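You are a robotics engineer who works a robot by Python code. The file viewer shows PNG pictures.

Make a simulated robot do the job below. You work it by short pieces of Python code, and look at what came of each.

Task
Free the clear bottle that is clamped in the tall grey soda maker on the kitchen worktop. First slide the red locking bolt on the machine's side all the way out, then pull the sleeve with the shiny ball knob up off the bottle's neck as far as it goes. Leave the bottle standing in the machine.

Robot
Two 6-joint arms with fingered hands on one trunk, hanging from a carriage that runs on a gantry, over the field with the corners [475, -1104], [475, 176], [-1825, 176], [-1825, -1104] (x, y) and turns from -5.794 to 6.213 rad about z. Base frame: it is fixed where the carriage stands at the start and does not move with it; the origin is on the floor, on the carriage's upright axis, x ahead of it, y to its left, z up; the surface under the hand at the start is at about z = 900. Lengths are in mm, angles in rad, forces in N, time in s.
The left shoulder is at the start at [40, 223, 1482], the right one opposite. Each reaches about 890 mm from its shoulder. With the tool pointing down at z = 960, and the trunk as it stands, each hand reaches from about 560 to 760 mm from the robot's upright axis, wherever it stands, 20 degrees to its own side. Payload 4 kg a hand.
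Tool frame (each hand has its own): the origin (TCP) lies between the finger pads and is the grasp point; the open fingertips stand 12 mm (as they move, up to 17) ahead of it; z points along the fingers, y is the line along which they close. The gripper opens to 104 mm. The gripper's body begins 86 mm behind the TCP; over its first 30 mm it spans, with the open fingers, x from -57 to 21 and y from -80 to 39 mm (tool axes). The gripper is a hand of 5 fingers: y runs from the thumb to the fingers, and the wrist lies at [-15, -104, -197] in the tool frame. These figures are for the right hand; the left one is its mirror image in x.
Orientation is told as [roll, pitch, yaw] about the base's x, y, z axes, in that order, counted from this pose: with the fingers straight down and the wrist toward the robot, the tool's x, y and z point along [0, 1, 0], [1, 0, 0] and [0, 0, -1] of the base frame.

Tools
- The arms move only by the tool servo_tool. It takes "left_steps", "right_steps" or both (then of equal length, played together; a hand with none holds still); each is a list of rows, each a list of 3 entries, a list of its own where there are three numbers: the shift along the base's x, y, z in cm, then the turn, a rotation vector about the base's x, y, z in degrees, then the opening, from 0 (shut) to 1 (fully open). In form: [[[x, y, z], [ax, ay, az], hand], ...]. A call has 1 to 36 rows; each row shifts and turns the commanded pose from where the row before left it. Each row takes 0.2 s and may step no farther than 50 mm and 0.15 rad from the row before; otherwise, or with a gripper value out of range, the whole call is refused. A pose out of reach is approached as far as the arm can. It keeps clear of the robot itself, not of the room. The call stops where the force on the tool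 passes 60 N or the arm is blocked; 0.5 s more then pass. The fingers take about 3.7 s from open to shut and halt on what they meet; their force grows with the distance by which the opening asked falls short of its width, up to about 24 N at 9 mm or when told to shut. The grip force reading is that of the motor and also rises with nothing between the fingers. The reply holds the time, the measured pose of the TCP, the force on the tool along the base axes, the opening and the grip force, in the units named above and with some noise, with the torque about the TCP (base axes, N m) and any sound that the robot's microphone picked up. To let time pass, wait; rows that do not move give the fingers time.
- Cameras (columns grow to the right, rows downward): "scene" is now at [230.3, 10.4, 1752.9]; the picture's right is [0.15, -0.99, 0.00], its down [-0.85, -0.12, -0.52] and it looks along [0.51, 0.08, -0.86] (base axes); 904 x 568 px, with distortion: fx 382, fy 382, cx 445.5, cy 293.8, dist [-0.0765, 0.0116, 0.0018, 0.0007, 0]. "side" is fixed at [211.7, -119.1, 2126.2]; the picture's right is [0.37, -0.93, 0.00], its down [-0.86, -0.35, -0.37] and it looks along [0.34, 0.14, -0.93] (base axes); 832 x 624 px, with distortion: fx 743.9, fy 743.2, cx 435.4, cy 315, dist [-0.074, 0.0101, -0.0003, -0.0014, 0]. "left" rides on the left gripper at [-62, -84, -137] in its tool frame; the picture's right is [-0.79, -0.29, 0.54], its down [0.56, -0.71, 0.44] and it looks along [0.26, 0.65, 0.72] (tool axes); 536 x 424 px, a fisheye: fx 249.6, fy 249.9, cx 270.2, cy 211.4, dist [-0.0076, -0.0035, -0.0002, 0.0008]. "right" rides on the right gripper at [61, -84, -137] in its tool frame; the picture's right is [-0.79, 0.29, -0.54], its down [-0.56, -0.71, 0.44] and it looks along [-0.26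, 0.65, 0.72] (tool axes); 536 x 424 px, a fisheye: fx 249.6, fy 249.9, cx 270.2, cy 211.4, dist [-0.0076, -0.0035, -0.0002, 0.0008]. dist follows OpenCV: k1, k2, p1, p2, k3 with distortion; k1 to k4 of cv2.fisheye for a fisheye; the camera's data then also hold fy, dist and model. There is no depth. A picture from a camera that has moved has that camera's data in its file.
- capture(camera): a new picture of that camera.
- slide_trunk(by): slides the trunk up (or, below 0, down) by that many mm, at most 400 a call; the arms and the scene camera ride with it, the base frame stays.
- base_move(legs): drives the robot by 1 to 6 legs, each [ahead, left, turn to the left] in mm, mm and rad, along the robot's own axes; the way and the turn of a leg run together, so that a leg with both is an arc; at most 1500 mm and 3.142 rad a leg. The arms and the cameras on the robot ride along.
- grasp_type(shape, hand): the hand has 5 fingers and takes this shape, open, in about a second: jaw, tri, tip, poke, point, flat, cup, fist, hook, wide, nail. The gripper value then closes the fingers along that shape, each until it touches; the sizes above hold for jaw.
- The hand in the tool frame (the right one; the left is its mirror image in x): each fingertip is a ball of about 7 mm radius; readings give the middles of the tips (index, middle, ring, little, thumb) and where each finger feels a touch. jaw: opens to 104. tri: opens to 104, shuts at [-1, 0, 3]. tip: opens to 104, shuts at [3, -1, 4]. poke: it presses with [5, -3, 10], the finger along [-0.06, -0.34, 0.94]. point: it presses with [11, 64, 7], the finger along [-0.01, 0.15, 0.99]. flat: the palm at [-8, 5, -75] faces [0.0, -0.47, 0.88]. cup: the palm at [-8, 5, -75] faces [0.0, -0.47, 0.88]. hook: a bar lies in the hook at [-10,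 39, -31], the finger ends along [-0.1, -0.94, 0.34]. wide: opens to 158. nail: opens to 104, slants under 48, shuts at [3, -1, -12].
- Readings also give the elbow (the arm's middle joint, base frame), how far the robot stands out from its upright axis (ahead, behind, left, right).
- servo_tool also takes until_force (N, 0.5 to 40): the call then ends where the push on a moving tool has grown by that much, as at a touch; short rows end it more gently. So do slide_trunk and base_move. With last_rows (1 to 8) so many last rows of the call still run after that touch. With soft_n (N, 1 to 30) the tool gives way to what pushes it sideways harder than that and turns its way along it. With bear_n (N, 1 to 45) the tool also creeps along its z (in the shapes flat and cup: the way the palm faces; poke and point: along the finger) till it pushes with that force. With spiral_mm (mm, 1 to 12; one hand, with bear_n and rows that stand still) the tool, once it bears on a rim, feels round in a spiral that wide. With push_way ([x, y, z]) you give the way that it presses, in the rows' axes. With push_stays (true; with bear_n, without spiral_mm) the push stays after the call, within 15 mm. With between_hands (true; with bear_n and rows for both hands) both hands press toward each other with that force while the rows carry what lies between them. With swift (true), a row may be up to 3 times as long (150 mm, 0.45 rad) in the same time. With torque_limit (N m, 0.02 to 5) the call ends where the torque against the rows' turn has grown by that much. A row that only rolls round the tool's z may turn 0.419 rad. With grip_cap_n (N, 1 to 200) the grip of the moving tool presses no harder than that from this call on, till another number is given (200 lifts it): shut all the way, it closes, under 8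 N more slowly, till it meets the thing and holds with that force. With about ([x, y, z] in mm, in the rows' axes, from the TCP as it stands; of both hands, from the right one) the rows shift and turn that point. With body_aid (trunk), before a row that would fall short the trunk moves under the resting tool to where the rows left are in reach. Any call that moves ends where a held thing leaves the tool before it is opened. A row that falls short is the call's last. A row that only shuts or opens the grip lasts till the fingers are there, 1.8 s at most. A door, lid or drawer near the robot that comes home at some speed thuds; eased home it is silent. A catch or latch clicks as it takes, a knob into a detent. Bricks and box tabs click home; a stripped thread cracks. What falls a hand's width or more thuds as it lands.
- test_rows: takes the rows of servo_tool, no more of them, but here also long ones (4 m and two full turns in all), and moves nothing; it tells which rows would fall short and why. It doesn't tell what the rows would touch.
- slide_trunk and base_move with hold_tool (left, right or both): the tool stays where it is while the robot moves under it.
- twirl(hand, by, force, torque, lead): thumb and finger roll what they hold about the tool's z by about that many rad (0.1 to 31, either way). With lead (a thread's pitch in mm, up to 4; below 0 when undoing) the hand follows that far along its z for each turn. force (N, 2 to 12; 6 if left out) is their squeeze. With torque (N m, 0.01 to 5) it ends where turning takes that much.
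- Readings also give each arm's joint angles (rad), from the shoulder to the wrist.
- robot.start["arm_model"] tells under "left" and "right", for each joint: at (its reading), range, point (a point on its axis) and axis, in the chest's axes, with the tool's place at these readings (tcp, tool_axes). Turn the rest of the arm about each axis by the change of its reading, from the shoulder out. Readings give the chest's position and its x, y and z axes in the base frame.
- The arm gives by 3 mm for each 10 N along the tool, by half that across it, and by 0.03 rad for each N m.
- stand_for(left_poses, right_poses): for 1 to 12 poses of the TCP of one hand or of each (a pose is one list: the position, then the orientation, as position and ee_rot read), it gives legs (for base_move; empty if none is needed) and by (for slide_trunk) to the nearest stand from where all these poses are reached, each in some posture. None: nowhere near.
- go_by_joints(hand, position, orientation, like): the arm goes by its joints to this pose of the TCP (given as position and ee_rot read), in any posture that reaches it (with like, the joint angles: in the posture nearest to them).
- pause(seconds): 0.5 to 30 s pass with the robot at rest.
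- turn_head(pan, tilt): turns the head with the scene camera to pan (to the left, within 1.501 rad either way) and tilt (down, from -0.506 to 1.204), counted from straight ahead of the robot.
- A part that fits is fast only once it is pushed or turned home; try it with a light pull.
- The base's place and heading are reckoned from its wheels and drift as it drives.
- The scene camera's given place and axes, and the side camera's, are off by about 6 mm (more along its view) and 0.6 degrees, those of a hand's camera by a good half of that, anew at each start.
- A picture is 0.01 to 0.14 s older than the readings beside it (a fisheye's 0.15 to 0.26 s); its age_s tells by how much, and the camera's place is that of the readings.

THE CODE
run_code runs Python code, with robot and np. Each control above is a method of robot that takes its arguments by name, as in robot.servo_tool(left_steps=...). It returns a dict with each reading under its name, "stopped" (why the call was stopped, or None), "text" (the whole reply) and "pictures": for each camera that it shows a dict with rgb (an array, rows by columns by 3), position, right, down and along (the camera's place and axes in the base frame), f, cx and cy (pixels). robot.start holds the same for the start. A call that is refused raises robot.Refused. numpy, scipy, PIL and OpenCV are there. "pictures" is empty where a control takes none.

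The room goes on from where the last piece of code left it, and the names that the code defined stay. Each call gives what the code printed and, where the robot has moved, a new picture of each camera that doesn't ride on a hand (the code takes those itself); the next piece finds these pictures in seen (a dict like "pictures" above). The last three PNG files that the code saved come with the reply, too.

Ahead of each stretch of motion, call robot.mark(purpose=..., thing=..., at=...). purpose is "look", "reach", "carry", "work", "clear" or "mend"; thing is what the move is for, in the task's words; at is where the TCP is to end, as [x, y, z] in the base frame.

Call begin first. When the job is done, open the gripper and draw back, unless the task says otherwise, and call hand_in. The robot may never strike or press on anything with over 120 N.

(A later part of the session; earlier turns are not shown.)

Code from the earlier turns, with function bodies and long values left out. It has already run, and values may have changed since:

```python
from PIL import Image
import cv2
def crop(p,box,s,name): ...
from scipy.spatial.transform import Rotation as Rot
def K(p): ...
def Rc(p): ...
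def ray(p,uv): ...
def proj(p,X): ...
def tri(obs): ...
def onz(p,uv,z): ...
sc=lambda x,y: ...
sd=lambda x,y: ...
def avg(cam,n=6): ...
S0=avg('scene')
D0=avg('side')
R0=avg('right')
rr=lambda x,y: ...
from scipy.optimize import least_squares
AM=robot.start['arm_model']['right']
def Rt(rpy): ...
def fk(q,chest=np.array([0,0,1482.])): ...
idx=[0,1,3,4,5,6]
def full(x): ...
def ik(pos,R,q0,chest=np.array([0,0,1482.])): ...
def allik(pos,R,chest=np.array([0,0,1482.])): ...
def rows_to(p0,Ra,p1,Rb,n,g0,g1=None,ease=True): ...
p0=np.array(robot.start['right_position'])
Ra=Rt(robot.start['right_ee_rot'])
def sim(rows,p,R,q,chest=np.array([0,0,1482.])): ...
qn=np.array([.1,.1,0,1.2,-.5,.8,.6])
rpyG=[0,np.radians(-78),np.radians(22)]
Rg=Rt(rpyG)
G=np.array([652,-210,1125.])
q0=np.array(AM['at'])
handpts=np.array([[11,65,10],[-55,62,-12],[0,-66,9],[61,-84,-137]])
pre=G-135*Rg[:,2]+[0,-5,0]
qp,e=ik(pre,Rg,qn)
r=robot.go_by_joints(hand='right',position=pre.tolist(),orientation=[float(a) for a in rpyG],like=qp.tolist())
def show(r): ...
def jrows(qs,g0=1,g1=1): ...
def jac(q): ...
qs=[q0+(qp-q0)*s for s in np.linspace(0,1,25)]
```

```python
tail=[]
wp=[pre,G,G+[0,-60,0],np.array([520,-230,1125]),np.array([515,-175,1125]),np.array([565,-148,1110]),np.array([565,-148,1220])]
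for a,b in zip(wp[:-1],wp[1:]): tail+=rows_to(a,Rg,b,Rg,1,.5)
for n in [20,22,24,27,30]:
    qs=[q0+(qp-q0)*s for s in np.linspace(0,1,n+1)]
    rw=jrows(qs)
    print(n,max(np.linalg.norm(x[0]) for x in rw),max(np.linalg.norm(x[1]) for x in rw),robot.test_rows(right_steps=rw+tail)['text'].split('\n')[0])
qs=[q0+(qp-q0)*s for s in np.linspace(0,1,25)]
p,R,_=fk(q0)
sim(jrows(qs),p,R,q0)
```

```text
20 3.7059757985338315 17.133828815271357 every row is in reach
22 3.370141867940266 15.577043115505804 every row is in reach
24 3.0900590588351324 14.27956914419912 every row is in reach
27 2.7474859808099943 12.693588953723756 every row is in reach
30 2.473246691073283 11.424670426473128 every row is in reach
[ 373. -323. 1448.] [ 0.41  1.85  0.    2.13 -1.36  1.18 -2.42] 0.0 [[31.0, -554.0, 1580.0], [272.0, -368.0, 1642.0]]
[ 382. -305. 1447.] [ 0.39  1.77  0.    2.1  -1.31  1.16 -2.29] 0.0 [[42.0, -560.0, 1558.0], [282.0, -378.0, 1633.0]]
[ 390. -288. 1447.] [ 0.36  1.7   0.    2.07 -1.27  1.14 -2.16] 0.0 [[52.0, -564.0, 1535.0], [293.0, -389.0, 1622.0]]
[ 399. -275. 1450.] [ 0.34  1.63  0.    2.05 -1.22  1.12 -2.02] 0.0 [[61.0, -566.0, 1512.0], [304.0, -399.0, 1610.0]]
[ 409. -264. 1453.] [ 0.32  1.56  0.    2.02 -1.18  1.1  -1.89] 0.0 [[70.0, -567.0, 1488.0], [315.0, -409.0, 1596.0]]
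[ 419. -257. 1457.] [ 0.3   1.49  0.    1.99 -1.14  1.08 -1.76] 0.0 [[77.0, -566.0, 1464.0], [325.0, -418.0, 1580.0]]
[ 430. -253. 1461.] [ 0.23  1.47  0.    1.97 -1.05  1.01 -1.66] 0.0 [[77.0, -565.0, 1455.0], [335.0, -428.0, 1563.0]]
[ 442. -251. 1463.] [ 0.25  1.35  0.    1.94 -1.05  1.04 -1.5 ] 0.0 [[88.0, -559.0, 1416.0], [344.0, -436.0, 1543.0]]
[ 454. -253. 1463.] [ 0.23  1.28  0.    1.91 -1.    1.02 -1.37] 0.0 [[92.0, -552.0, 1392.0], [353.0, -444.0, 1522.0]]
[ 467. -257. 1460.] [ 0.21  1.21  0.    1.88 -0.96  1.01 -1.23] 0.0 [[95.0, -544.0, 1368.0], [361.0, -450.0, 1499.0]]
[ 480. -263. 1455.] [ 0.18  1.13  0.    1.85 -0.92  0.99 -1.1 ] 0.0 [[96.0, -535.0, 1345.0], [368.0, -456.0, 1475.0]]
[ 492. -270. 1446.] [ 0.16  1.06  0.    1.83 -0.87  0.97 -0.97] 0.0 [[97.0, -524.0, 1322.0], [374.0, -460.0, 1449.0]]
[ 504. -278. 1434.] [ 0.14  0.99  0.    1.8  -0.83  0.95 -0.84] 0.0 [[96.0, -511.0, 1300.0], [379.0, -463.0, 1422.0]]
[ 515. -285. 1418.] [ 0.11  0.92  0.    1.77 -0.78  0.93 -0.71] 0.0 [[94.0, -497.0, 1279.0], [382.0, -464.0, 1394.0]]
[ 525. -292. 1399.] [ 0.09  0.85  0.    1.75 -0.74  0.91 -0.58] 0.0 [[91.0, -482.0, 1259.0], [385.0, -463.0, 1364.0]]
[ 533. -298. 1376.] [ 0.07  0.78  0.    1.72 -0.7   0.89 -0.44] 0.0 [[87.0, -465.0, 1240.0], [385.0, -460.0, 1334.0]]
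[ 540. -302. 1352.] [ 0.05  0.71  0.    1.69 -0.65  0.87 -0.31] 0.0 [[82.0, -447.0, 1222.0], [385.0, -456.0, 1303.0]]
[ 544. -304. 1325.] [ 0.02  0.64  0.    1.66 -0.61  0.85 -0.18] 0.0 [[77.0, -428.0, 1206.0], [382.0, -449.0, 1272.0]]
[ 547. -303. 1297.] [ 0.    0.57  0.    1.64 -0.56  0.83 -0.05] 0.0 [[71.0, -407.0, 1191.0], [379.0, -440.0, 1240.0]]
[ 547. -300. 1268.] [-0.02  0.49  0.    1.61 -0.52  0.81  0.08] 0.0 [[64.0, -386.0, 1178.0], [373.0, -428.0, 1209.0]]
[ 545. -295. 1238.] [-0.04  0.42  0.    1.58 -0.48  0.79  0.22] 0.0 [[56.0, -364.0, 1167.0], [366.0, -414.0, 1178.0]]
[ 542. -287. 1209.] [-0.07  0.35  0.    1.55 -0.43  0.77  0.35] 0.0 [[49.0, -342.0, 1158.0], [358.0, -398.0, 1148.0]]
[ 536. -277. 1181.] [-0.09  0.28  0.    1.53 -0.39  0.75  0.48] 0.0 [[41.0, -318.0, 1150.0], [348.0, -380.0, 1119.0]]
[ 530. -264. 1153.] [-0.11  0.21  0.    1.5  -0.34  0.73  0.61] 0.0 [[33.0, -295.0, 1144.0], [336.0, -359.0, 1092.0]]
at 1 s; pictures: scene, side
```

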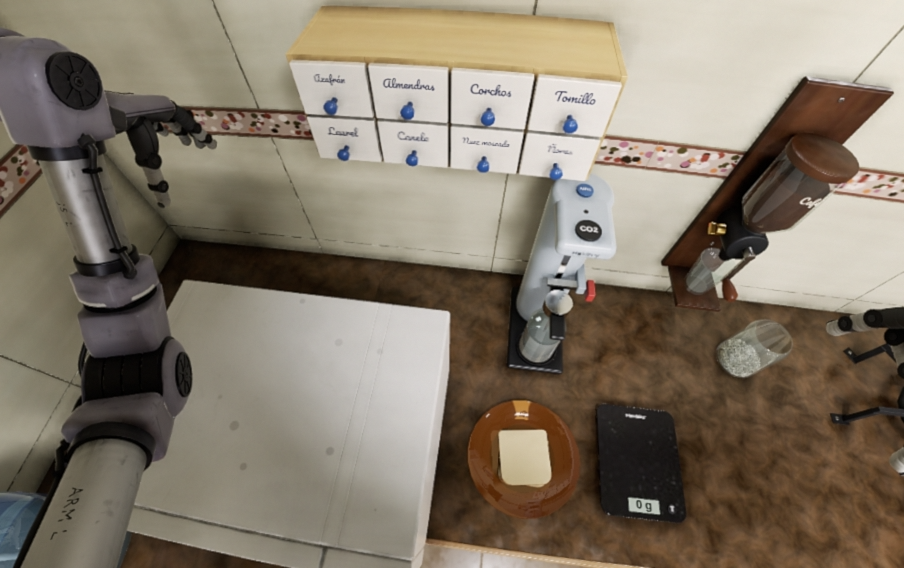

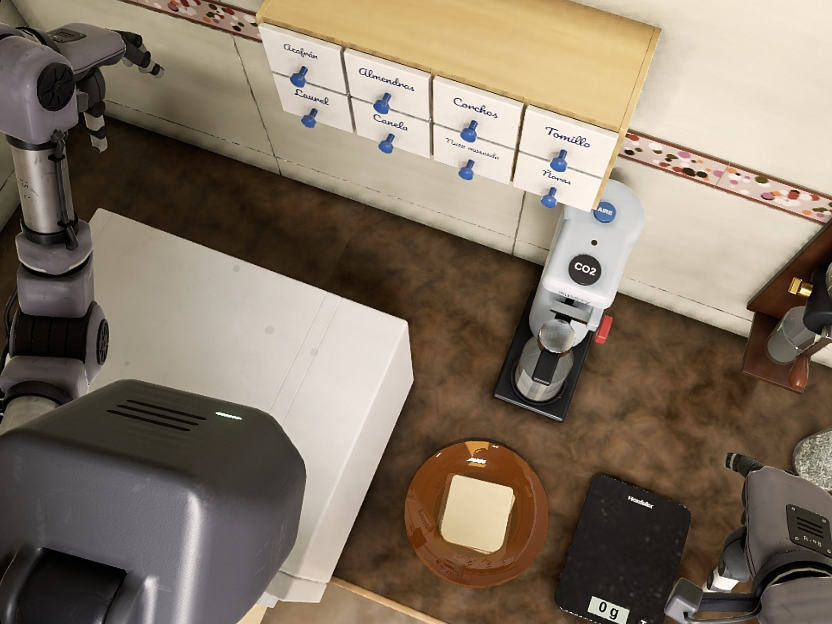

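```python
def bez(c,s): 
    c1=full(c[:6]);c2=full(c[6:]);return (1-s)**3*q0+3*(1-s)**2*s*c1+3*(1-s)*s*s*c2+s**3*qp
def res(c,w):
    qs=[bez(c,s) for s in np.linspace(0,1,15)];ps=[fk(q)[:2] for q in qs];o=[]
    for i in range(14):
        o+=list((ps[i+1][0]-ps[i][0])/40)+list(Rot.from_matrix(ps[i+1][1]@ps[i][1].T).as_rotvec()/.15)+list(w*(qs[i+1]-qs[i]))
    return np.array(o)
c0=np.r_[(q0+(qp-q0)/3)[idx],(q0+(qp-q0)*2/3)[idx]]
cands={}
for w in [3,5,8,14]:
    c=least_squares(res,c0,args=(w,),max_nfev=15).x
    ss=np.linspace(0,1,200);rw=jrows([bez(c,s) for s in ss])
    L=np.r_[0,np.cumsum([(( np.linalg.norm(x[0])/3.2)**4+(np.linalg.norm(x[1])/7.8)**4)**.25 for x in rw])]
    print(w,'len',sum(np.linalg.norm(x[0]) for x in rw),sum(np.linalg.norm(x[1]) for x in rw),L[-1])
    for n in [int(np.ceil(L[-1])),int(np.ceil(L[-1]))+3,36]:
        if n>36: continue
        qs=[bez(c,s) for s in np.interp(np.linspace(0,L[-1],n+1),L,ss)]
        print('  ',n,robot.test_rows(right_steps=(jrows(qs)+tail)[:36])['text'].split('\n')[0][:200])
    cands[w]=(c,L,ss)
    print('  det',np.array([np.linalg.det(jac(q)) for q in qs[::3]]))
    print('  ',[fk(q)[0].round().tolist() for q in qs[::4]])
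```

```text
3 len 40.652382409225126 301.0192265099373 38.76336397365408
   36 every row is in reach
  det [-0.25 -0.22 -0.14  0.    0.19  0.41  0.65  0.89  1.12  1.3   1.38  1.32  1.03]
   [[365.0, -343.0, 1453.0], [344.0, -342.0, 1411.0], [331.0, -326.0, 1383.0], [330.0, -309.0, 1363.0], [343.0, -295.0, 1342.0], [368.0, -284.0, 1314.0], [401.0, -274.0, 1279.0], [441.0, -266.0, 1239.0], [484.0, -261.0, 1196.0], [530.0, -264.0, 1153.0]]
5 len 38.68677062477753 307.12727875253245 39.506048786444296
   36 every row is in reach
  det [-0.25 -0.25 -0.21 -0.1   0.05  0.25  0.47  0.71  0.92  1.1   1.19  1.18  1.03]
   [[365.0, -343.0, 1453.0], [355.0, -330.0, 1414.0], [351.0, -309.0, 1386.0], [356.0, -289.0, 1365.0], [371.0, -275.0, 1344.0], [393.0, -267.0, 1319.0], [421.0, -263.0, 1287.0], [454.0, -262.0, 1248.0], [490.0, -262.0, 1204.0], [530.0, -264.0, 1153.0]]
8 len 37.80780087994259 313.77872020210856 40.330805018118575
   36 every row is in reach
  det [-0.25 -0.24 -0.18 -0.08  0.07  0.24  0.44  0.63  0.82  0.97  1.06  1.09  1.03]
   [[365.0, -343.0, 1453.0], [368.0, -319.0, 1416.0], [375.0, -292.0, 1389.0], [388.0, -271.0, 1369.0], [407.0, -260.0, 1350.0], [430.0, -257.0, 1326.0], [454.0, -260.0, 1295.0], [479.0, -264.0, 1256.0], [504.0, -266.0, 1208.0], [530.0, -264.0, 1153.0]]
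14 len 39.87783504418671 320.4229927650582 41.20071377093491
   36 every row is in reach
  det [-0.25 -0.21 -0.14 -0.03  0.1   0.26  0.43  0.59  0.75  0.88  0.98  1.03  1.03]
   [[365.0, -343.0, 1453.0], [381.0, -306.0, 1424.0], [399.0, -276.0, 1407.0], [421.0, -260.0, 1395.0], [446.0, -256.0, 1379.0], [470.0, -262.0, 1354.0], [492.0, -271.0, 1317.0], [509.0, -277.0, 1269.0], [521.0, -276.0, 1214.0], [530.0, -264.0, 1153.0]]
at 1 s; pictures: scene, side
```

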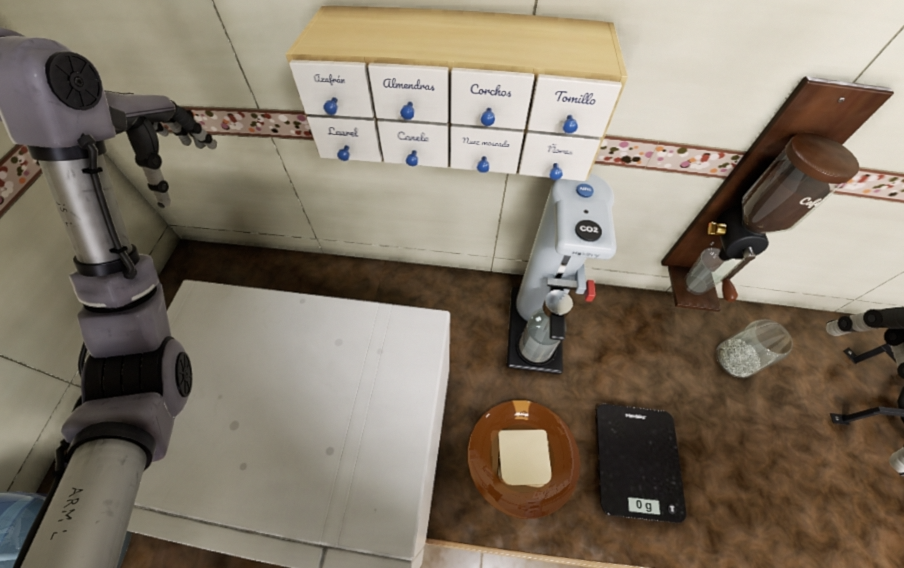

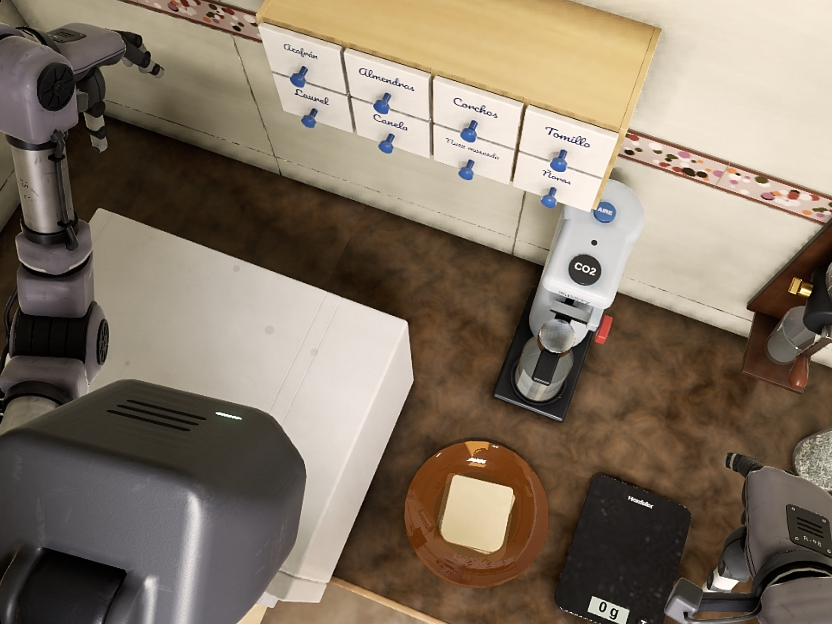

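```python
def Ryz(y,z):
    z=np.array(z,float);z/=np.linalg.norm(z);y=np.array(y,float);y-=z*(y@z);y/=np.linalg.norm(y);return np.c_[np.cross(y,z),y,z]
print(q0)
for rdeg in [35,50,65,80]:
    a=np.radians(rdeg);R=Ryz([1,0,0],[0,np.sin(a),-np.cos(a)])
    print('bolt roll',rdeg,robot.test_rows(right_steps=rows_to(p0,Ra,G-80*R[:,2],R,12,1)+rows_to(G-80*R[:,2],R,G,R,3,1)+rows_to(G,R,G+[0,-60,0],R,2,1))['text'].split('\n')[0][:230])
    for q in allik(G,R): print('   ',q,round(np.linalg.det(jac(q)),2))
T=np.array([565,-148,1110.])
for nm,R in [('palm up',Ryz([0,0,-1],[1,0,0])),('fingers left',Ryz([0,1,0],[1,0,-.5])),('fingers right',Ryz([0,-1,0],[1,0,-.5]))]:
    print(nm)
    for q in allik(T,R): print('   ',q,round(np.linalg.det(jac(q)),2))
```

```text
[ 0.43  1.92  0.    2.15 -1.4   1.2  -2.55]
bolt roll 35 right hand would fall short: row 7, 8, 9, 10, 11, 12, 15 (row 7: joint 6 at its end (1 is at the shoulder); short by 28.0 mm and 0.052 rad; another posture of the arm reaches the last pose; with body_aid the robot looks for a plac
    [ 0.54  0.14  0.    1.45  0.64 -1.3   0.23] -1.46
bolt roll 50 right hand would fall short: row 6, 7, 8, 9, 10, 11, 12, 15 (row 6: joint 6 at its end (1 is at the shoulder); short by 12.0 mm and 0.017 rad; another posture of the arm reaches the last pose; with body_aid the robot looks for a p
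    [ 0.53  0.24  0.    1.37  0.98 -1.19  0.24] -1.39
    [ 0.56  0.34  0.    0.96 -1.9   1.07  2.98] 1.46
bolt roll 65 right hand would fall short: row 6, 7, 8, 9, 10, 11, 12, 15 (row 6: joint 6 at its end (1 is at the shoulder); short by 29.0 mm and 0.087 rad; another posture of the arm reaches the last pose; with body_aid the robot looks for a p
    [ 0.53  0.3   0.    1.23  1.32 -1.11  0.16] -1.28
bolt roll 80 right hand would fall short: row 6, 7, 8, 9, 10, 11, 12, 15 (row 6: joint 6 at its end (1 is at the shoulder); short by 43.0 mm and 0.14 rad; another posture of the arm reaches the last pose; with body_aid the robot looks for a pl
    [ 0.58  0.33  0.    0.99  1.67 -1.1  -0.  ] -1.08
    [ 0.65  0.28  0.    0.48 -1.31  1.17  2.65] 1.05
palm up
fingers left
    [ 0.07  0.19  0.    1.65 -2.03  0.84  0.87] 0.95
    [ 0.05 -0.06  0.    1.98  0.71 -1.09 -2.02] -0.96
fingers right
at 1 s; pictures: scene, side
```

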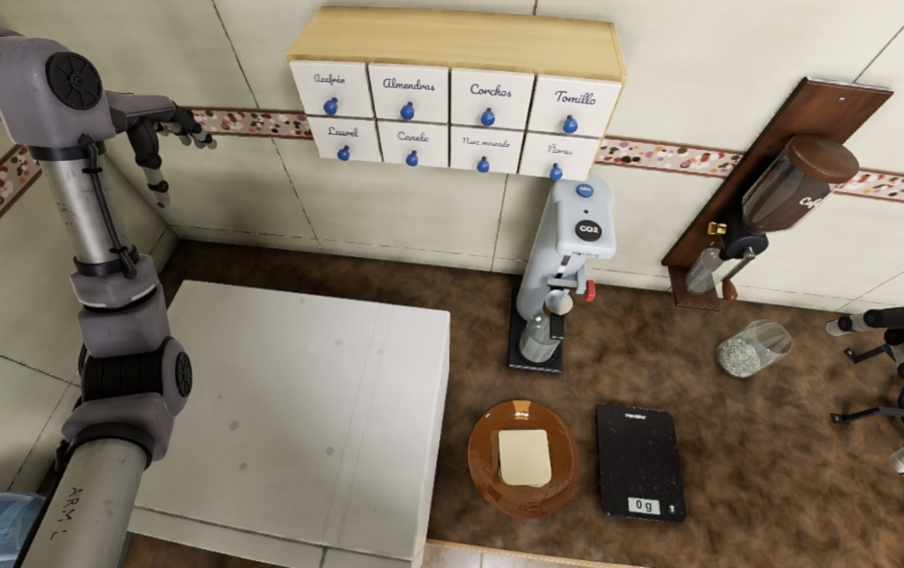

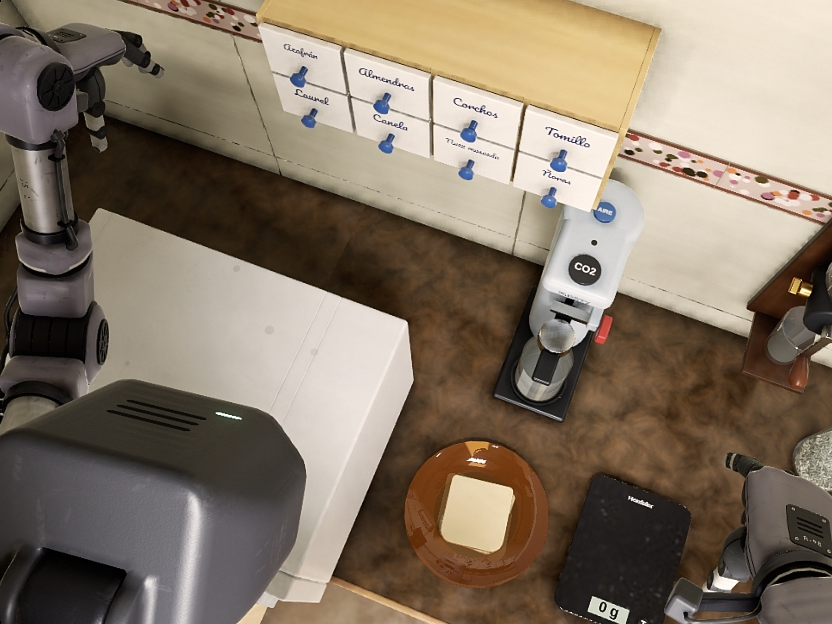

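```python
c,L,ss=cands[8];n=40
qs=[bez(c,s) for s in np.interp(np.linspace(0,L[-1],n+1),L,ss)]
rw=jrows(qs,1,.5)
print(max(np.linalg.norm(x[1]) for x in rw),max(np.linalg.norm(x[0]) for x in rw))
t=robot.test_rows(right_steps=rw[:36])['text'];print(t)
assert t.startswith('every')
robot.mark(purpose='reach',thing='red locking bolt',at=pre.round().tolist())
r=robot.servo_tool(right_steps=rw[:34]);show(r);print(qs[34])
if r['stopped'] is None and np.abs(np.array(r['right_joint angles'])-qs[34]).max()<.3:
    R1=avg('right',4)
    r=robot.servo_tool(right_steps=rw[34:]);show(r)
    R2=avg('right',5)
    crop(R1,(0,0,536,424),2,'a.png');crop(R2,(0,0,536,424),2,'b.png')
```

```text
7.860944939569372 1.4289669683894344
every row is in reach
right fingertips at the last pose, as now bent (base frame): [[500.0, -228.0, 1247.0], [471.0, -290.0, 1207.0], [468.0, -307.0, 1212.0], [468.0, -323.0, 1219.0], [516.0, -295.0, 1152.0]]
stopped: None
time_s: 8.2
right_position: [495.2, -266.4, 1225.4]
right_ee_rot: [-1.622, -0.788, 1.94]
right_force: [0.0, 0.3, 0.0]
right_moment: [-0.02, -0.01, -0.01]
right_opening: 61.8
right_grasp_force: 0.0
right_shape: tip
right_fingertips: [[9.1, 35.8, 4.7], [-10.2, -4.3, -46.6], [-25.4, -7.3, -54.9], [-41.7, -10.0, -62.3], [-0.1, -38.1, 2.6]]
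right_joint angles: [-0.131, 0.414, 0.0, 1.6, -0.487, 0.977, 0.154]
right_elbow: [27.7, -361.2, 1167.4]
right joints allow a turn about the tool's z of: [1.571, -2.793]
trunk travel left (down, up): [-735.0, 65.0]
robot x, y, heading: [-0.8, 4.0, -0.0]
chest position: [0.3, -0.1, 1482.3]
[-0.13  0.42  0.    1.6  -0.48  0.98  0.15]
stopped: None
time_s: 10.1
right_position: [529.3, -264.6, 1152.7]
right_ee_rot: [0.015, -1.367, 0.373]
right_force: [-0.5, 0.6, -0.9]
right_moment: [0.0, -0.02, 0.01]
right_opening: 52.5
right_grasp_force: 0.0
right_shape: tip
right_fingertips: [[7.4, 31.8, 3.5], [-10.2, -4.3, -46.6], [-25.4, -7.3, -54.9], [-41.7, -10.0, -62.3], [-0.1, -33.9, 3.8]]
right_joint angles: [-0.108, 0.208, 0.0, 1.492, -0.342, 0.738, 0.611]
right_elbow: [33.3, -290.3, 1146.9]
right joints allow a turn about the tool's z of: [0.698, -3.665]
trunk travel left (down, up): [-735.0, 65.0]
robot x, y, heading: [-0.8, 4.0, -0.0]
chest position: [0.3, 0.0, 1482.3]
at 10 s; pictures: scene, side, a.png, b.png
```

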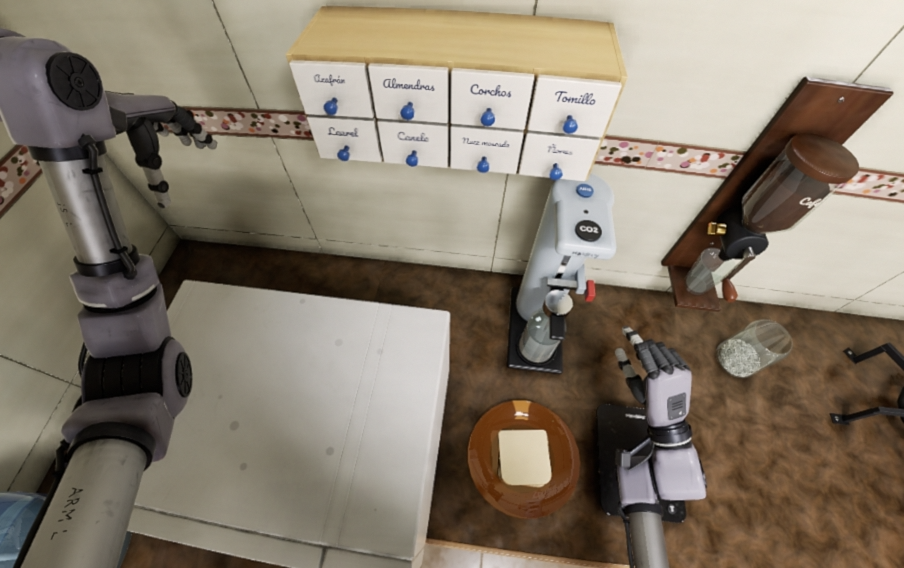

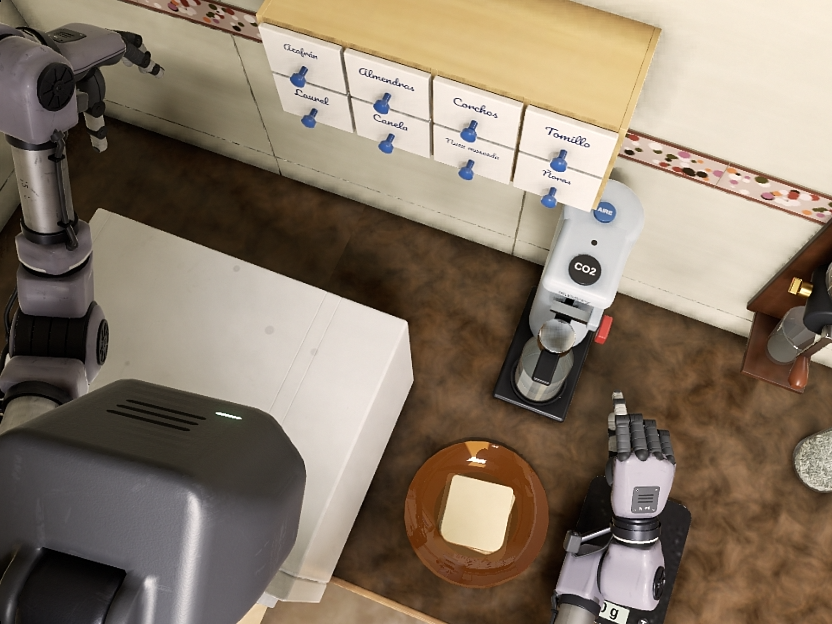

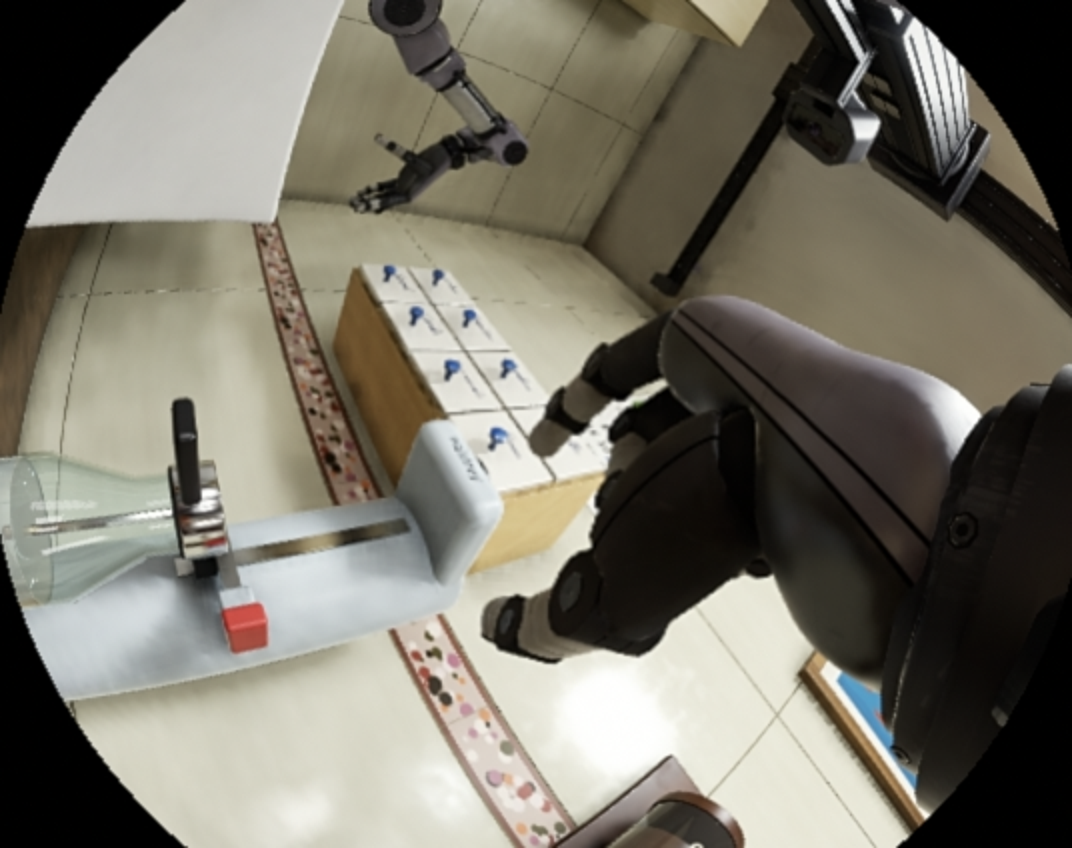

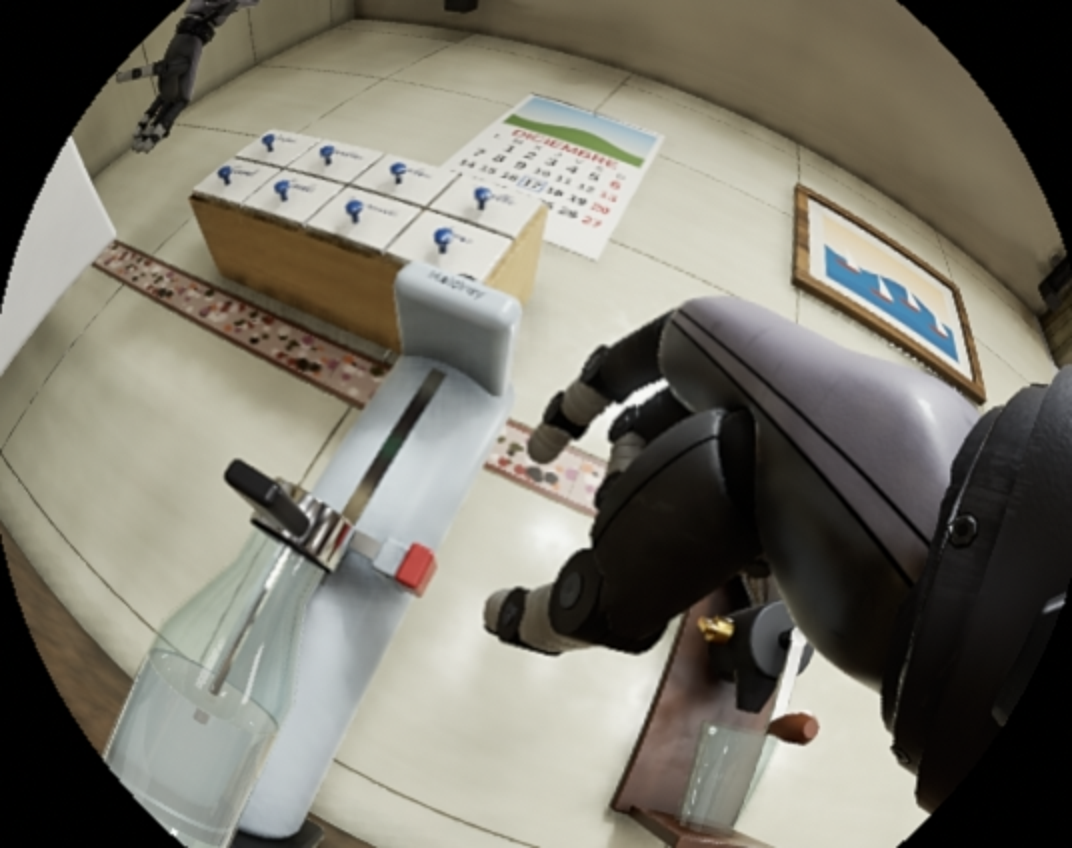

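```python
rs2=r
def rect(p,target,fov,N=900,up=(0,0,1)):
    z=np.array(target,float)-p['position'];z/=np.linalg.norm(z);x=np.cross(z,up);x/=np.linalg.norm(x);y=np.cross(z,x)
    f=N/2/np.tan(np.radians(fov/2));u,v=np.meshgrid(np.arange(N),np.arange(N))
    D=z+((u-N/2)/f)[...,None]*x+((v-N/2)/f)[...,None]*y
    uv=proj(p,p['position']+100*D.reshape(-1,3)).reshape(N,N,2).astype(np.float32)
    im=cv2.remap(p['rgb'],uv[...,0],uv[...,1],cv2.INTER_CUBIC)
    return dict(rgb=im,position=p['position'],right=x,down=y,along=z,f=f,fy=f,cx=N/2,cy=N/2,dist=np.zeros(5),model='radial',uv=uv)
V1=rect(R1,(615,-170,1120),45);V2=rect(R2,(615,-170,1120),45)
Image.fromarray(V1['rgb']).save('a.png');Image.fromarray(V2['rgb']).save('b.png')
from scipy import ndimage as ni
def blobs(p):
    a=p['rgb'].astype(int);m=(a[...,2]-a[...,0]>35)&(a[...,2]>a[...,1]+15)
    m=ni.binary_fill_holes(m);l,n=ni.label(m)
    return [(round(c[1],1),round(c[0],1),int((l==i+1).sum())) for i,c in enumerate(ni.center_of_mass(m,l,range(1,n+1))) if (l==i+1).sum()>8]
for nm,p in [('S0',S0),('D0',D0),('R0',R0),('R1',R1),('R2',R2)]: print(nm,p['position'],[(float(a),float(b),c) for a,b,c in blobs(p)])
```

```text
S0 [ 230.3   10.4 1752.9] [(330.6, 106.5, 141), (407.3, 111.4, 153), (487.7, 117.9, 162), (570.1, 125.4, 173), (343.6, 153.9, 97), (411.9, 159.2, 113), (482.9, 165.6, 118), (555.7, 172.9, 138), (584.8, 190.2, 183), (2.0, 537.4, 32)]
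D0 [ 211.7 -119.1 2126.2] [(298.7, 78.4, 171), (382.2, 104.9, 194), (309.0, 120.0, 125), (469.4, 132.8, 207), (386.7, 144.8, 159), (559.0, 162.7, 214), (466.8, 171.4, 170), (549.3, 199.2, 180), (604.9, 212.7, 299)]
R0 [ 280.7 -280.9 1588.8] [(110.7, 6.1, 35), (199.3, 8.0, 77), (142.7, 22.2, 53), (181.4, 44.0, 69), (207.7, 84.8, 90)]
R1 [ 375.5 -322.9 1117.8] [(194.6, 134.6, 13), (208.0, 155.7, 21), (234.9, 156.9, 22), (226.0, 182.4, 32), (254.4, 181.9, 23), (249.0, 216.8, 42), (433.2, 353.8, 364), (454.7, 388.4, 36)]
R2 [ 366.8 -262.6 1098.8] [(133.6, 69.1, 11), (163.1, 74.9, 20), (198.5, 83.5, 22), (112.5, 85.2, 11), (140.6, 92.7, 28), (240.4, 96.1, 27), (176.6, 102.7, 35), (220.8, 117.2, 49), (444.5, 150.7, 806)]
at 10 s; pictures: a.png, b.png
```

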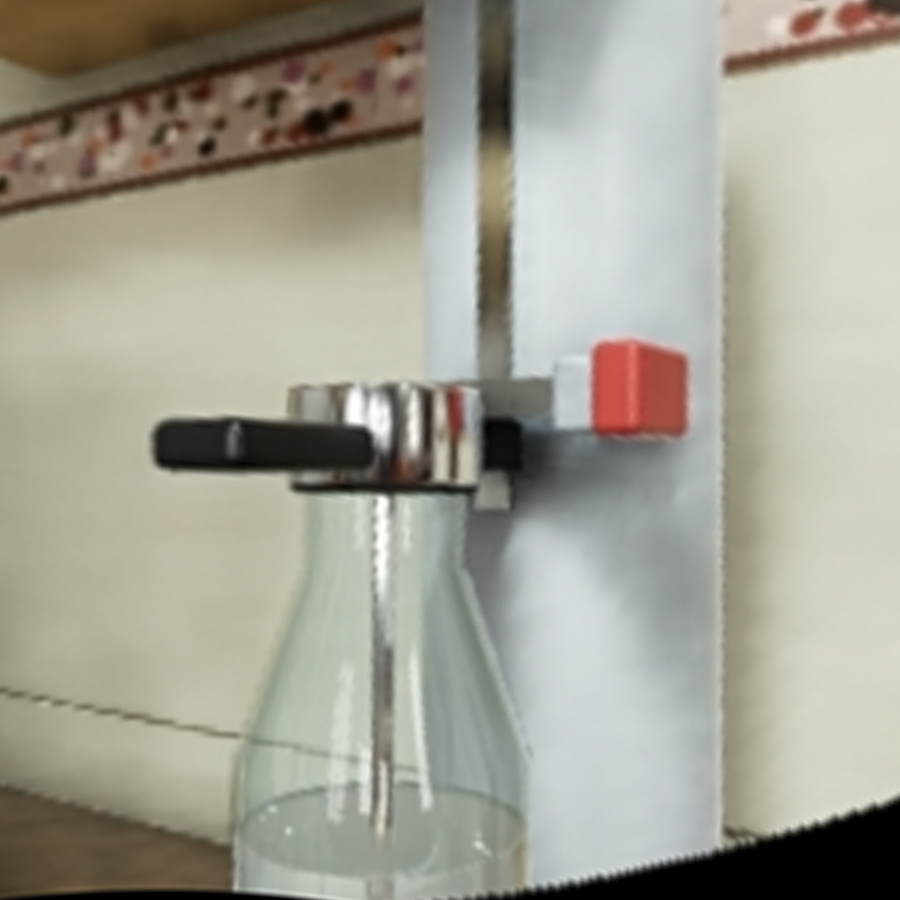

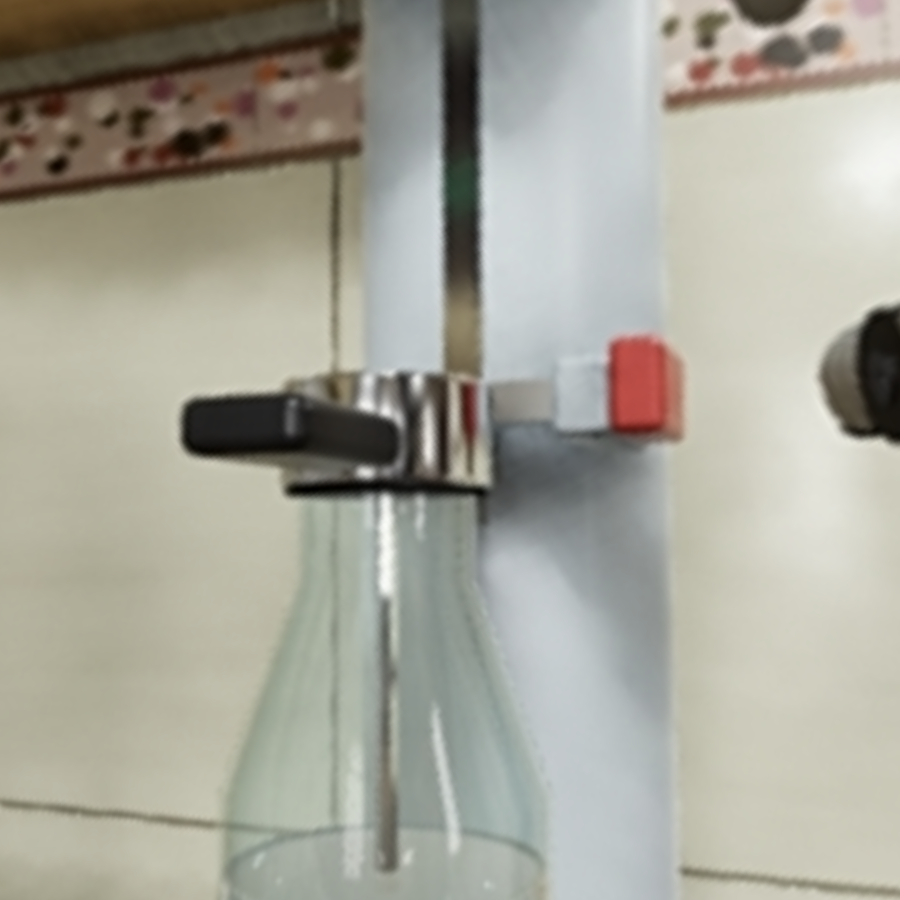

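```python
S2=avg('scene',4);D2=avg('side',4)
def redc(p,X,rad=25):
    u,v=proj(p,X)[0];a=p['rgb'].astype(float);s=(a[...,0]-a[...,1])
    Y,Xx=np.mgrid[:a.shape[0],:a.shape[1]];win=np.hypot(Xx-u,Y-v)<rad
    m=(s>0.45*np.percentile(s[win&(s>60)],70))&win;l,n=ni.label(m);k=np.argmax(ni.sum(m,l,range(1,n+1)))+1
    c=ni.center_of_mass(l==k);return (c[1],c[0])
views=dict(S0=S0,D0=D0,R0=R0,R1=R1,R2=R2)
def uvr(V,x,y): return tuple(V['uv'][y,x])
z11=lambda x,y:(525+(x+.5)/11-.5,255+(y+.5)/11-.5); z9=lambda x,y:(520+(x+.5)/9-.5,280+(y+.5)/9-.5); z14=lambda x,y:(125+(x+.5)/14-.5,135+(y+.5)/14-.5)
F={'k1':dict(S0=(330.6,106.5),D0=(298.7,78.4),R2=(133.6,69.1)),
'k2':dict(S0=(407.3,111.4),D0=(382.2,104.9),R2=(163.1,74.9),R1=(234.9,156.9)),
'k3':dict(S0=(487.7,117.9),D0=(469.4,132.8),R2=(198.5,83.5),R1=(254.4,181.9)),
'k4':dict(S0=(570.1,125.4),D0=(559,162.7),R2=(240.4,96.1),R0=(199.3,8)),
'k5':dict(S0=(343.6,153.9),D0=(309,120),R2=(112.5,85.2),R1=(194.6,134.6)),
'k6':dict(S0=(411.9,159.2),D0=(386.7,144.8),R2=(140.6,92.7),R1=(208,155.7),R0=(110.7,6.1)),
'k7':dict(S0=(482.9,165.6),D0=(466.8,171.4),R2=(176.6,102.7),R1=(226,182.4),R0=(142.7,22.2)),
'k8':dict(S0=(555.7,172.9),D0=(549.3,199.2),R2=(220.8,117.2),R1=(249,216.8),R0=(181.4,44)),
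'dot':dict(S0=sc(530,258)[1],D0=sd(571,363)[1],R0=rr(581,232)[1]),
'box':dict(S0=(449,312),D0=(407,321),R0=(73,123),R1=(137.5,110),R2=(57.5,118)),
'red':{k:redc(p,(655,-208,1130)) for k,p in views.items()},
'tab':dict(S0=z11(362,908),D0=z9(192,907),R0=z14(185,745),R1=uvr(V1,198,422),R2=uvr(V2,242,398)),
}
def corr(p,d):
    q=dict(p);R=Rc(p);q['position']=p['position']+R@d[:3];R=R@Rot.from_rotvec(d[3:]).as_matrix()
    q['right'],q['down'],q['along']=R.T;return q
cid=dict(S=0,D=1,R=2)
sig=np.array([[4,4,7,.007,.007,.007],[4,4,7,.007,.007,.007],[2.2,2.2,4,.004,.004,.004]])
def BA(F,known=[]):
    names=list(F);X0=np.array([tri([(views[k],uv) for k,uv in F[n].items()])[0] for n in names])
    def f(x):
        d=x[:18].reshape(3,6)*sig;X=x[18:].reshape(-1,3);cv={k:corr(p,d[cid[k[0]]]) for k,p in views.items()};o=list(x[:18])
        for n,Xn in zip(names,X):
            for k,uv in F[n].items(): o+=list((proj(cv[k],Xn)[0]-uv)/.7)
        for k,Xn,uv,s in known: o+=list((proj(cv[k],Xn)[0]-uv)/s)
        return np.array(o)
    s=least_squares(f,np.r_[np.zeros(18),X0.ravel()],loss='soft_l1');d=s.x[:18].reshape(3,6)*sig
    sd_=np.sqrt(np.diag(np.linalg.inv(s.jac.T@s.jac)))[18:].reshape(-1,3)
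    print('rms',np.sqrt(np.mean(s.fun[18:]**2)));print(s.x[:18].reshape(3,6))
    for n,a,b,e in zip(names,s.x[18:].reshape(-1,3),X0,sd_): print(n,a,b,e)
    return d,dict(zip(names,s.x[18:].reshape(-1,3)))
dC,XX=BA(F)
def tips(r): return np.array(r['right_position'])+np.array(r['right_fingertips'])@Rt(r['right_ee_rot']).T
def overlay(p,pts,box,s,rads=None):
    im=np.array(Image.fromarray(p['rgb']).crop(box).resize(((box[2]-box[0])*s,(box[3]-box[1])*s),Image.BICUBIC))
    for i,(X,uv) in enumerate(zip(pts,proj(p,pts))):
        c=(int((uv[0]-box[0]+.5)*s),int((uv[1]-box[1]+.5)*s));cv2.circle(im,c,2,(0,255,0),-1)
        if rads: cv2.circle(im,c,int(rads*p['f']/np.linalg.norm(X-p['position'])*s),(0,255,0),1)
    return im
T2=tips(rs2)[[0,4]]
Image.fromarray(overlay(corr(R2,dC[2]),T2,(180,190,330,340),6,7)).save('a.png')
Image.fromarray(np.hstack([overlay(corr(S2,dC[0]),T2,(600,310,660,380),9,7),overlay(corr(D2,dC[1]),T2,(590,375,650,445),9,7)])).save('b.png')
```

```text
rms 0.6488341074819853
[[ 1.39  0.14  0.41 -1.05  0.33  0.66]
 [ 0.51  1.58  0.13 -0.32  0.76  0.34]
 [-0.07  0.18 -1.13  1.18  1.07 -0.5 ]]
k1 [ 653.89  212.66 1466.12] [ 659.4  221.6 1469.5] [1.61 2.13 2.14]
k2 [ 653.89  112.76 1467.09] [ 660.6  119.8 1470.9] [1.36 1.76 1.89]
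k3 [ 654.25   12.98 1467.53] [ 660.5   19.2 1471.2] [1.41 1.55 1.95]
k4 [ 654.36  -86.62 1467.85] [ 661.4  -82.3 1466.6] [1.62 1.47 2.01]
k5 [ 653.59  211.96 1391.78] [ 660.3  220.3 1395.3] [1.36 2.12 1.71]
k6 [ 654.8   112.52 1391.83] [ 661.2  118.5 1392.4] [1.23 1.74 1.52]
k7 [ 654.8    12.7  1392.46] [ 660.8   17.5 1392.7] [1.2  1.49 1.53]
k8 [ 655.07  -87.05 1392.79] [ 660.7  -83.2 1392.7] [1.2  1.38 1.6 ]
dot [ 667.62 -152.93 1313.27] [ 683.1 -148.2 1301.4] [2.23 1.42 2.52]
box [ 529.52   41.77 1188.18] [ 533.3   46.6 1190.1] [0.95 1.52 1.21]
red [ 638.92 -213.38 1136.25] [ 644.  -209.5 1135.9] [1.52 1.23 1.32]
tab [ 539.92 -154.91 1123.42] [ 544.4 -150.3 1124. ] [1.18 1.24 0.96]
at 10 s; pictures: a.png, b.png
```

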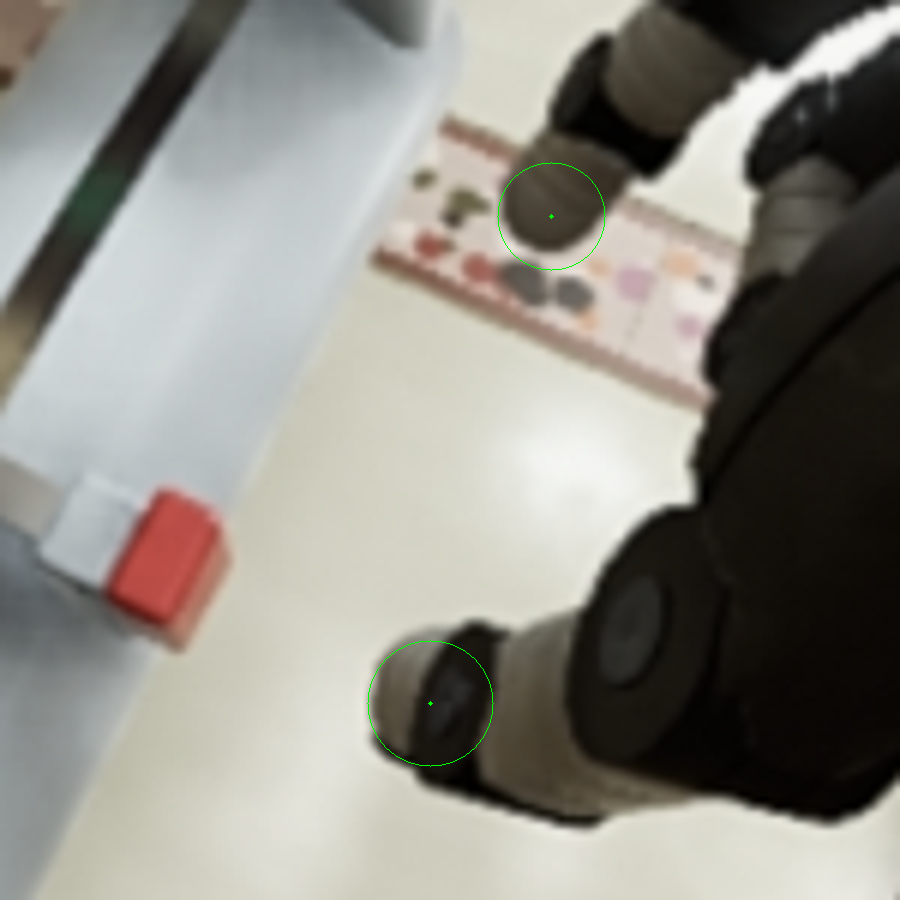

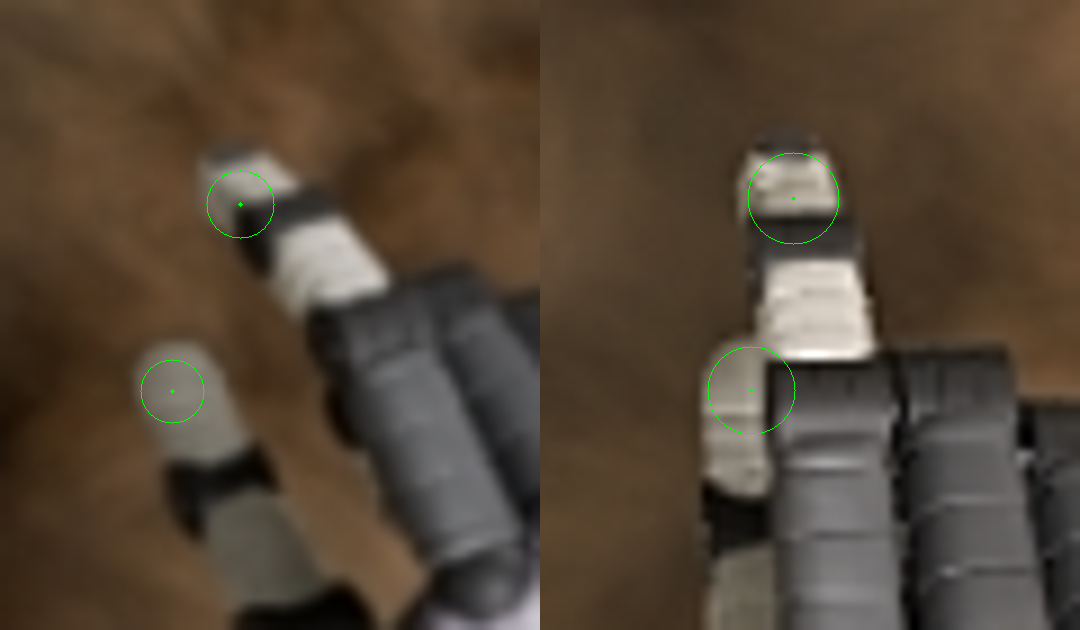

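```python
views.update(S2=S2,D2=D2)
known=[('R2',T2[0],(180+550/6-.5,190+202/6-.5),1.5),('R2',T2[1],(180+432/6-.5,190+697/6-.5),1.5),
('S2',T2[1],(600+172/9-.5,310+376/9-.5),.8),('S2',T2[0],(600+236/9-.5,310+187/9-.5),1),
('D2',T2[1],(590+(746-540)/9-.5,375+382/9-.5),1),('D2',T2[0],(590+(787-540)/9-.5,375+186/9-.5),1.3)]
dC,XX=BA(F,known)
cS,cD=corr(S0,dC[0]),corr(D0,dC[1]);c0_,c1_,c2_=[corr(p,dC[2]) for p in (R0,R1,R2)]
def onx(p,uv,x):
    o,d=ray(p,uv); return (o+d*(x-o[0])/d[0]).round(1)
xr=XX['red'][0]
print('head front',[onx(c2_,uvr(V2,*a),xr-17) for a in [(611,337),(664,337),(611,432),(664,432),(557,357),(605,430)]])
print('head front',[onx(c1_,uvr(V1,*a),xr-17) for a in [(593,341),(635,341),(593,435),(635,435),(555,357),(590,427)]])
zt=XX['red'][2]+12
print('head top',[onz(cD,z9(*a),zt) for a in [(770,313),(836,337),(703,503),(772,524)]])
print('head top',[onz(cS,z11(*a),zt) for a in [(697,275),(760,278),(705,443),(777,446)]])
print('guide top',[onz(cS,z11(*a),zt-3) for a in [(590,365),(668,372)]],'bar',[onz(cS,z11(*a),zt-7) for a in [(250,255),(248,322)]])
xt=XX['tab'][0]
print('tab',[onx(c2_,uvr(V2,*a),xt-1) for a in [(183,396),(298,394),(183,455),(298,452)]],[onz(cD,z9(*a),XX['tab'][2]) for a in [(200,630),(355,685),(108,890),(262,940)]])
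print('sleeve',[onz(cD,z9(*a),1134) for a in [(335,505),(275,650),(175,470)]])
```

```text
rms 0.6569280192389336
[[ 1.11  0.12  0.23 -1.11  0.61  1.29]
 [ 0.55  1.58 -0.16 -0.38  0.79  0.72]
 [ 0.02  0.32 -1.26  0.74  1.13 -0.05]]
k1 [ 654.56  212.15 1466.7 ] [ 659.4  221.6 1469.5] [1.54 2.09 1.91]
k2 [ 654.42  112.14 1467.44] [ 660.6  119.8 1470.9] [1.31 1.7  1.61]
k3 [ 654.69   12.17 1467.58] [ 660.5   19.2 1471.2] [1.38 1.43 1.68]
k4 [ 654.57  -87.67 1467.72] [ 661.4  -82.3 1466.6] [1.55 1.27 1.7 ]
k5 [ 654.17  211.49 1392.28] [ 660.3  220.3 1395.3] [1.32 2.04 1.5 ]
k6 [ 655.27  111.92 1392.04] [ 661.2  118.5 1392.4] [1.19 1.66 1.3 ]
k7 [ 655.12   11.92 1392.42] [ 660.8   17.5 1392.7] [1.17 1.36 1.3 ]
k8 [ 655.21  -88.05 1392.52] [ 660.7  -83.2 1392.7] [1.15 1.15 1.34]
dot [ 667.16 -154.04 1313.26] [ 683.1 -148.2 1301.4] [2.02 1.1  2.33]
box [ 529.48   41.54 1188.06] [ 533.3   46.6 1190.1] [0.86 1.34 1.15]
red [ 638.3  -214.13 1135.42] [ 644.  -209.5 1135.9] [1.21 0.76 1.13]
tab [ 539.36 -155.61 1123.02] [ 544.4 -150.3 1124. ] [0.9  0.87 0.81]
head front [array([ 621.3, -209.4, 1145.6]), array([ 621.3, -222.2, 1144.7]), array([ 621.3, -209.1, 1122.4]), array([ 621.3, -221.8, 1121.9]), array([ 621.3, -195.8, 1141.5]), array([ 621.3, -207.6, 1122.9])]
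head front [array([ 621.3, -209.4, 1145.2]), array([ 621.3, -220.6, 1144.6]), array([ 621.3, -209.4, 1121.7]), array([ 621.3, -220.6, 1121.5]), array([ 621.3, -198.7, 1141.8]), array([ 621.3, -208.5, 1123.7])]
head top [array([ 656.5, -208.9, 1147.4]), array([ 656.5, -219.9, 1147.4]), array([ 622. , -208.3, 1147.4]), array([ 622.6, -219.4, 1147.4])]
head top [array([ 655.5, -208.5, 1147.4]), array([ 656.4, -219.5, 1147.4]), array([ 621.4, -208. , 1147.4]), array([ 622.5, -220.2, 1147.4])]
guide top [array([ 636.3, -190. , 1144.4]), array([ 636.8, -203.5, 1144.4])] bar [array([ 653.7, -132.7, 1140.4]), array([ 639.7, -132.3, 1140.4])]
tab [array([ 538.4, -143.8, 1123.7]), array([ 538.4, -168.6, 1122.9]), array([ 538.4, -144.1, 1112.3]), array([ 538.4, -168.7, 1112.2])] [array([ 582.4, -142. , 1123. ]), array([ 582.7, -167.9, 1123. ]), array([ 536.4, -142.3, 1123. ]), array([ 537.5, -167.3, 1123. ])]
sleeve [array([ 605.9, -155.1, 1134. ]), array([ 579.4, -153.9, 1134. ]), array([ 602.2, -129.6, 1134. ])]
at 10 s; pictures: none, as the robot has not moved
```

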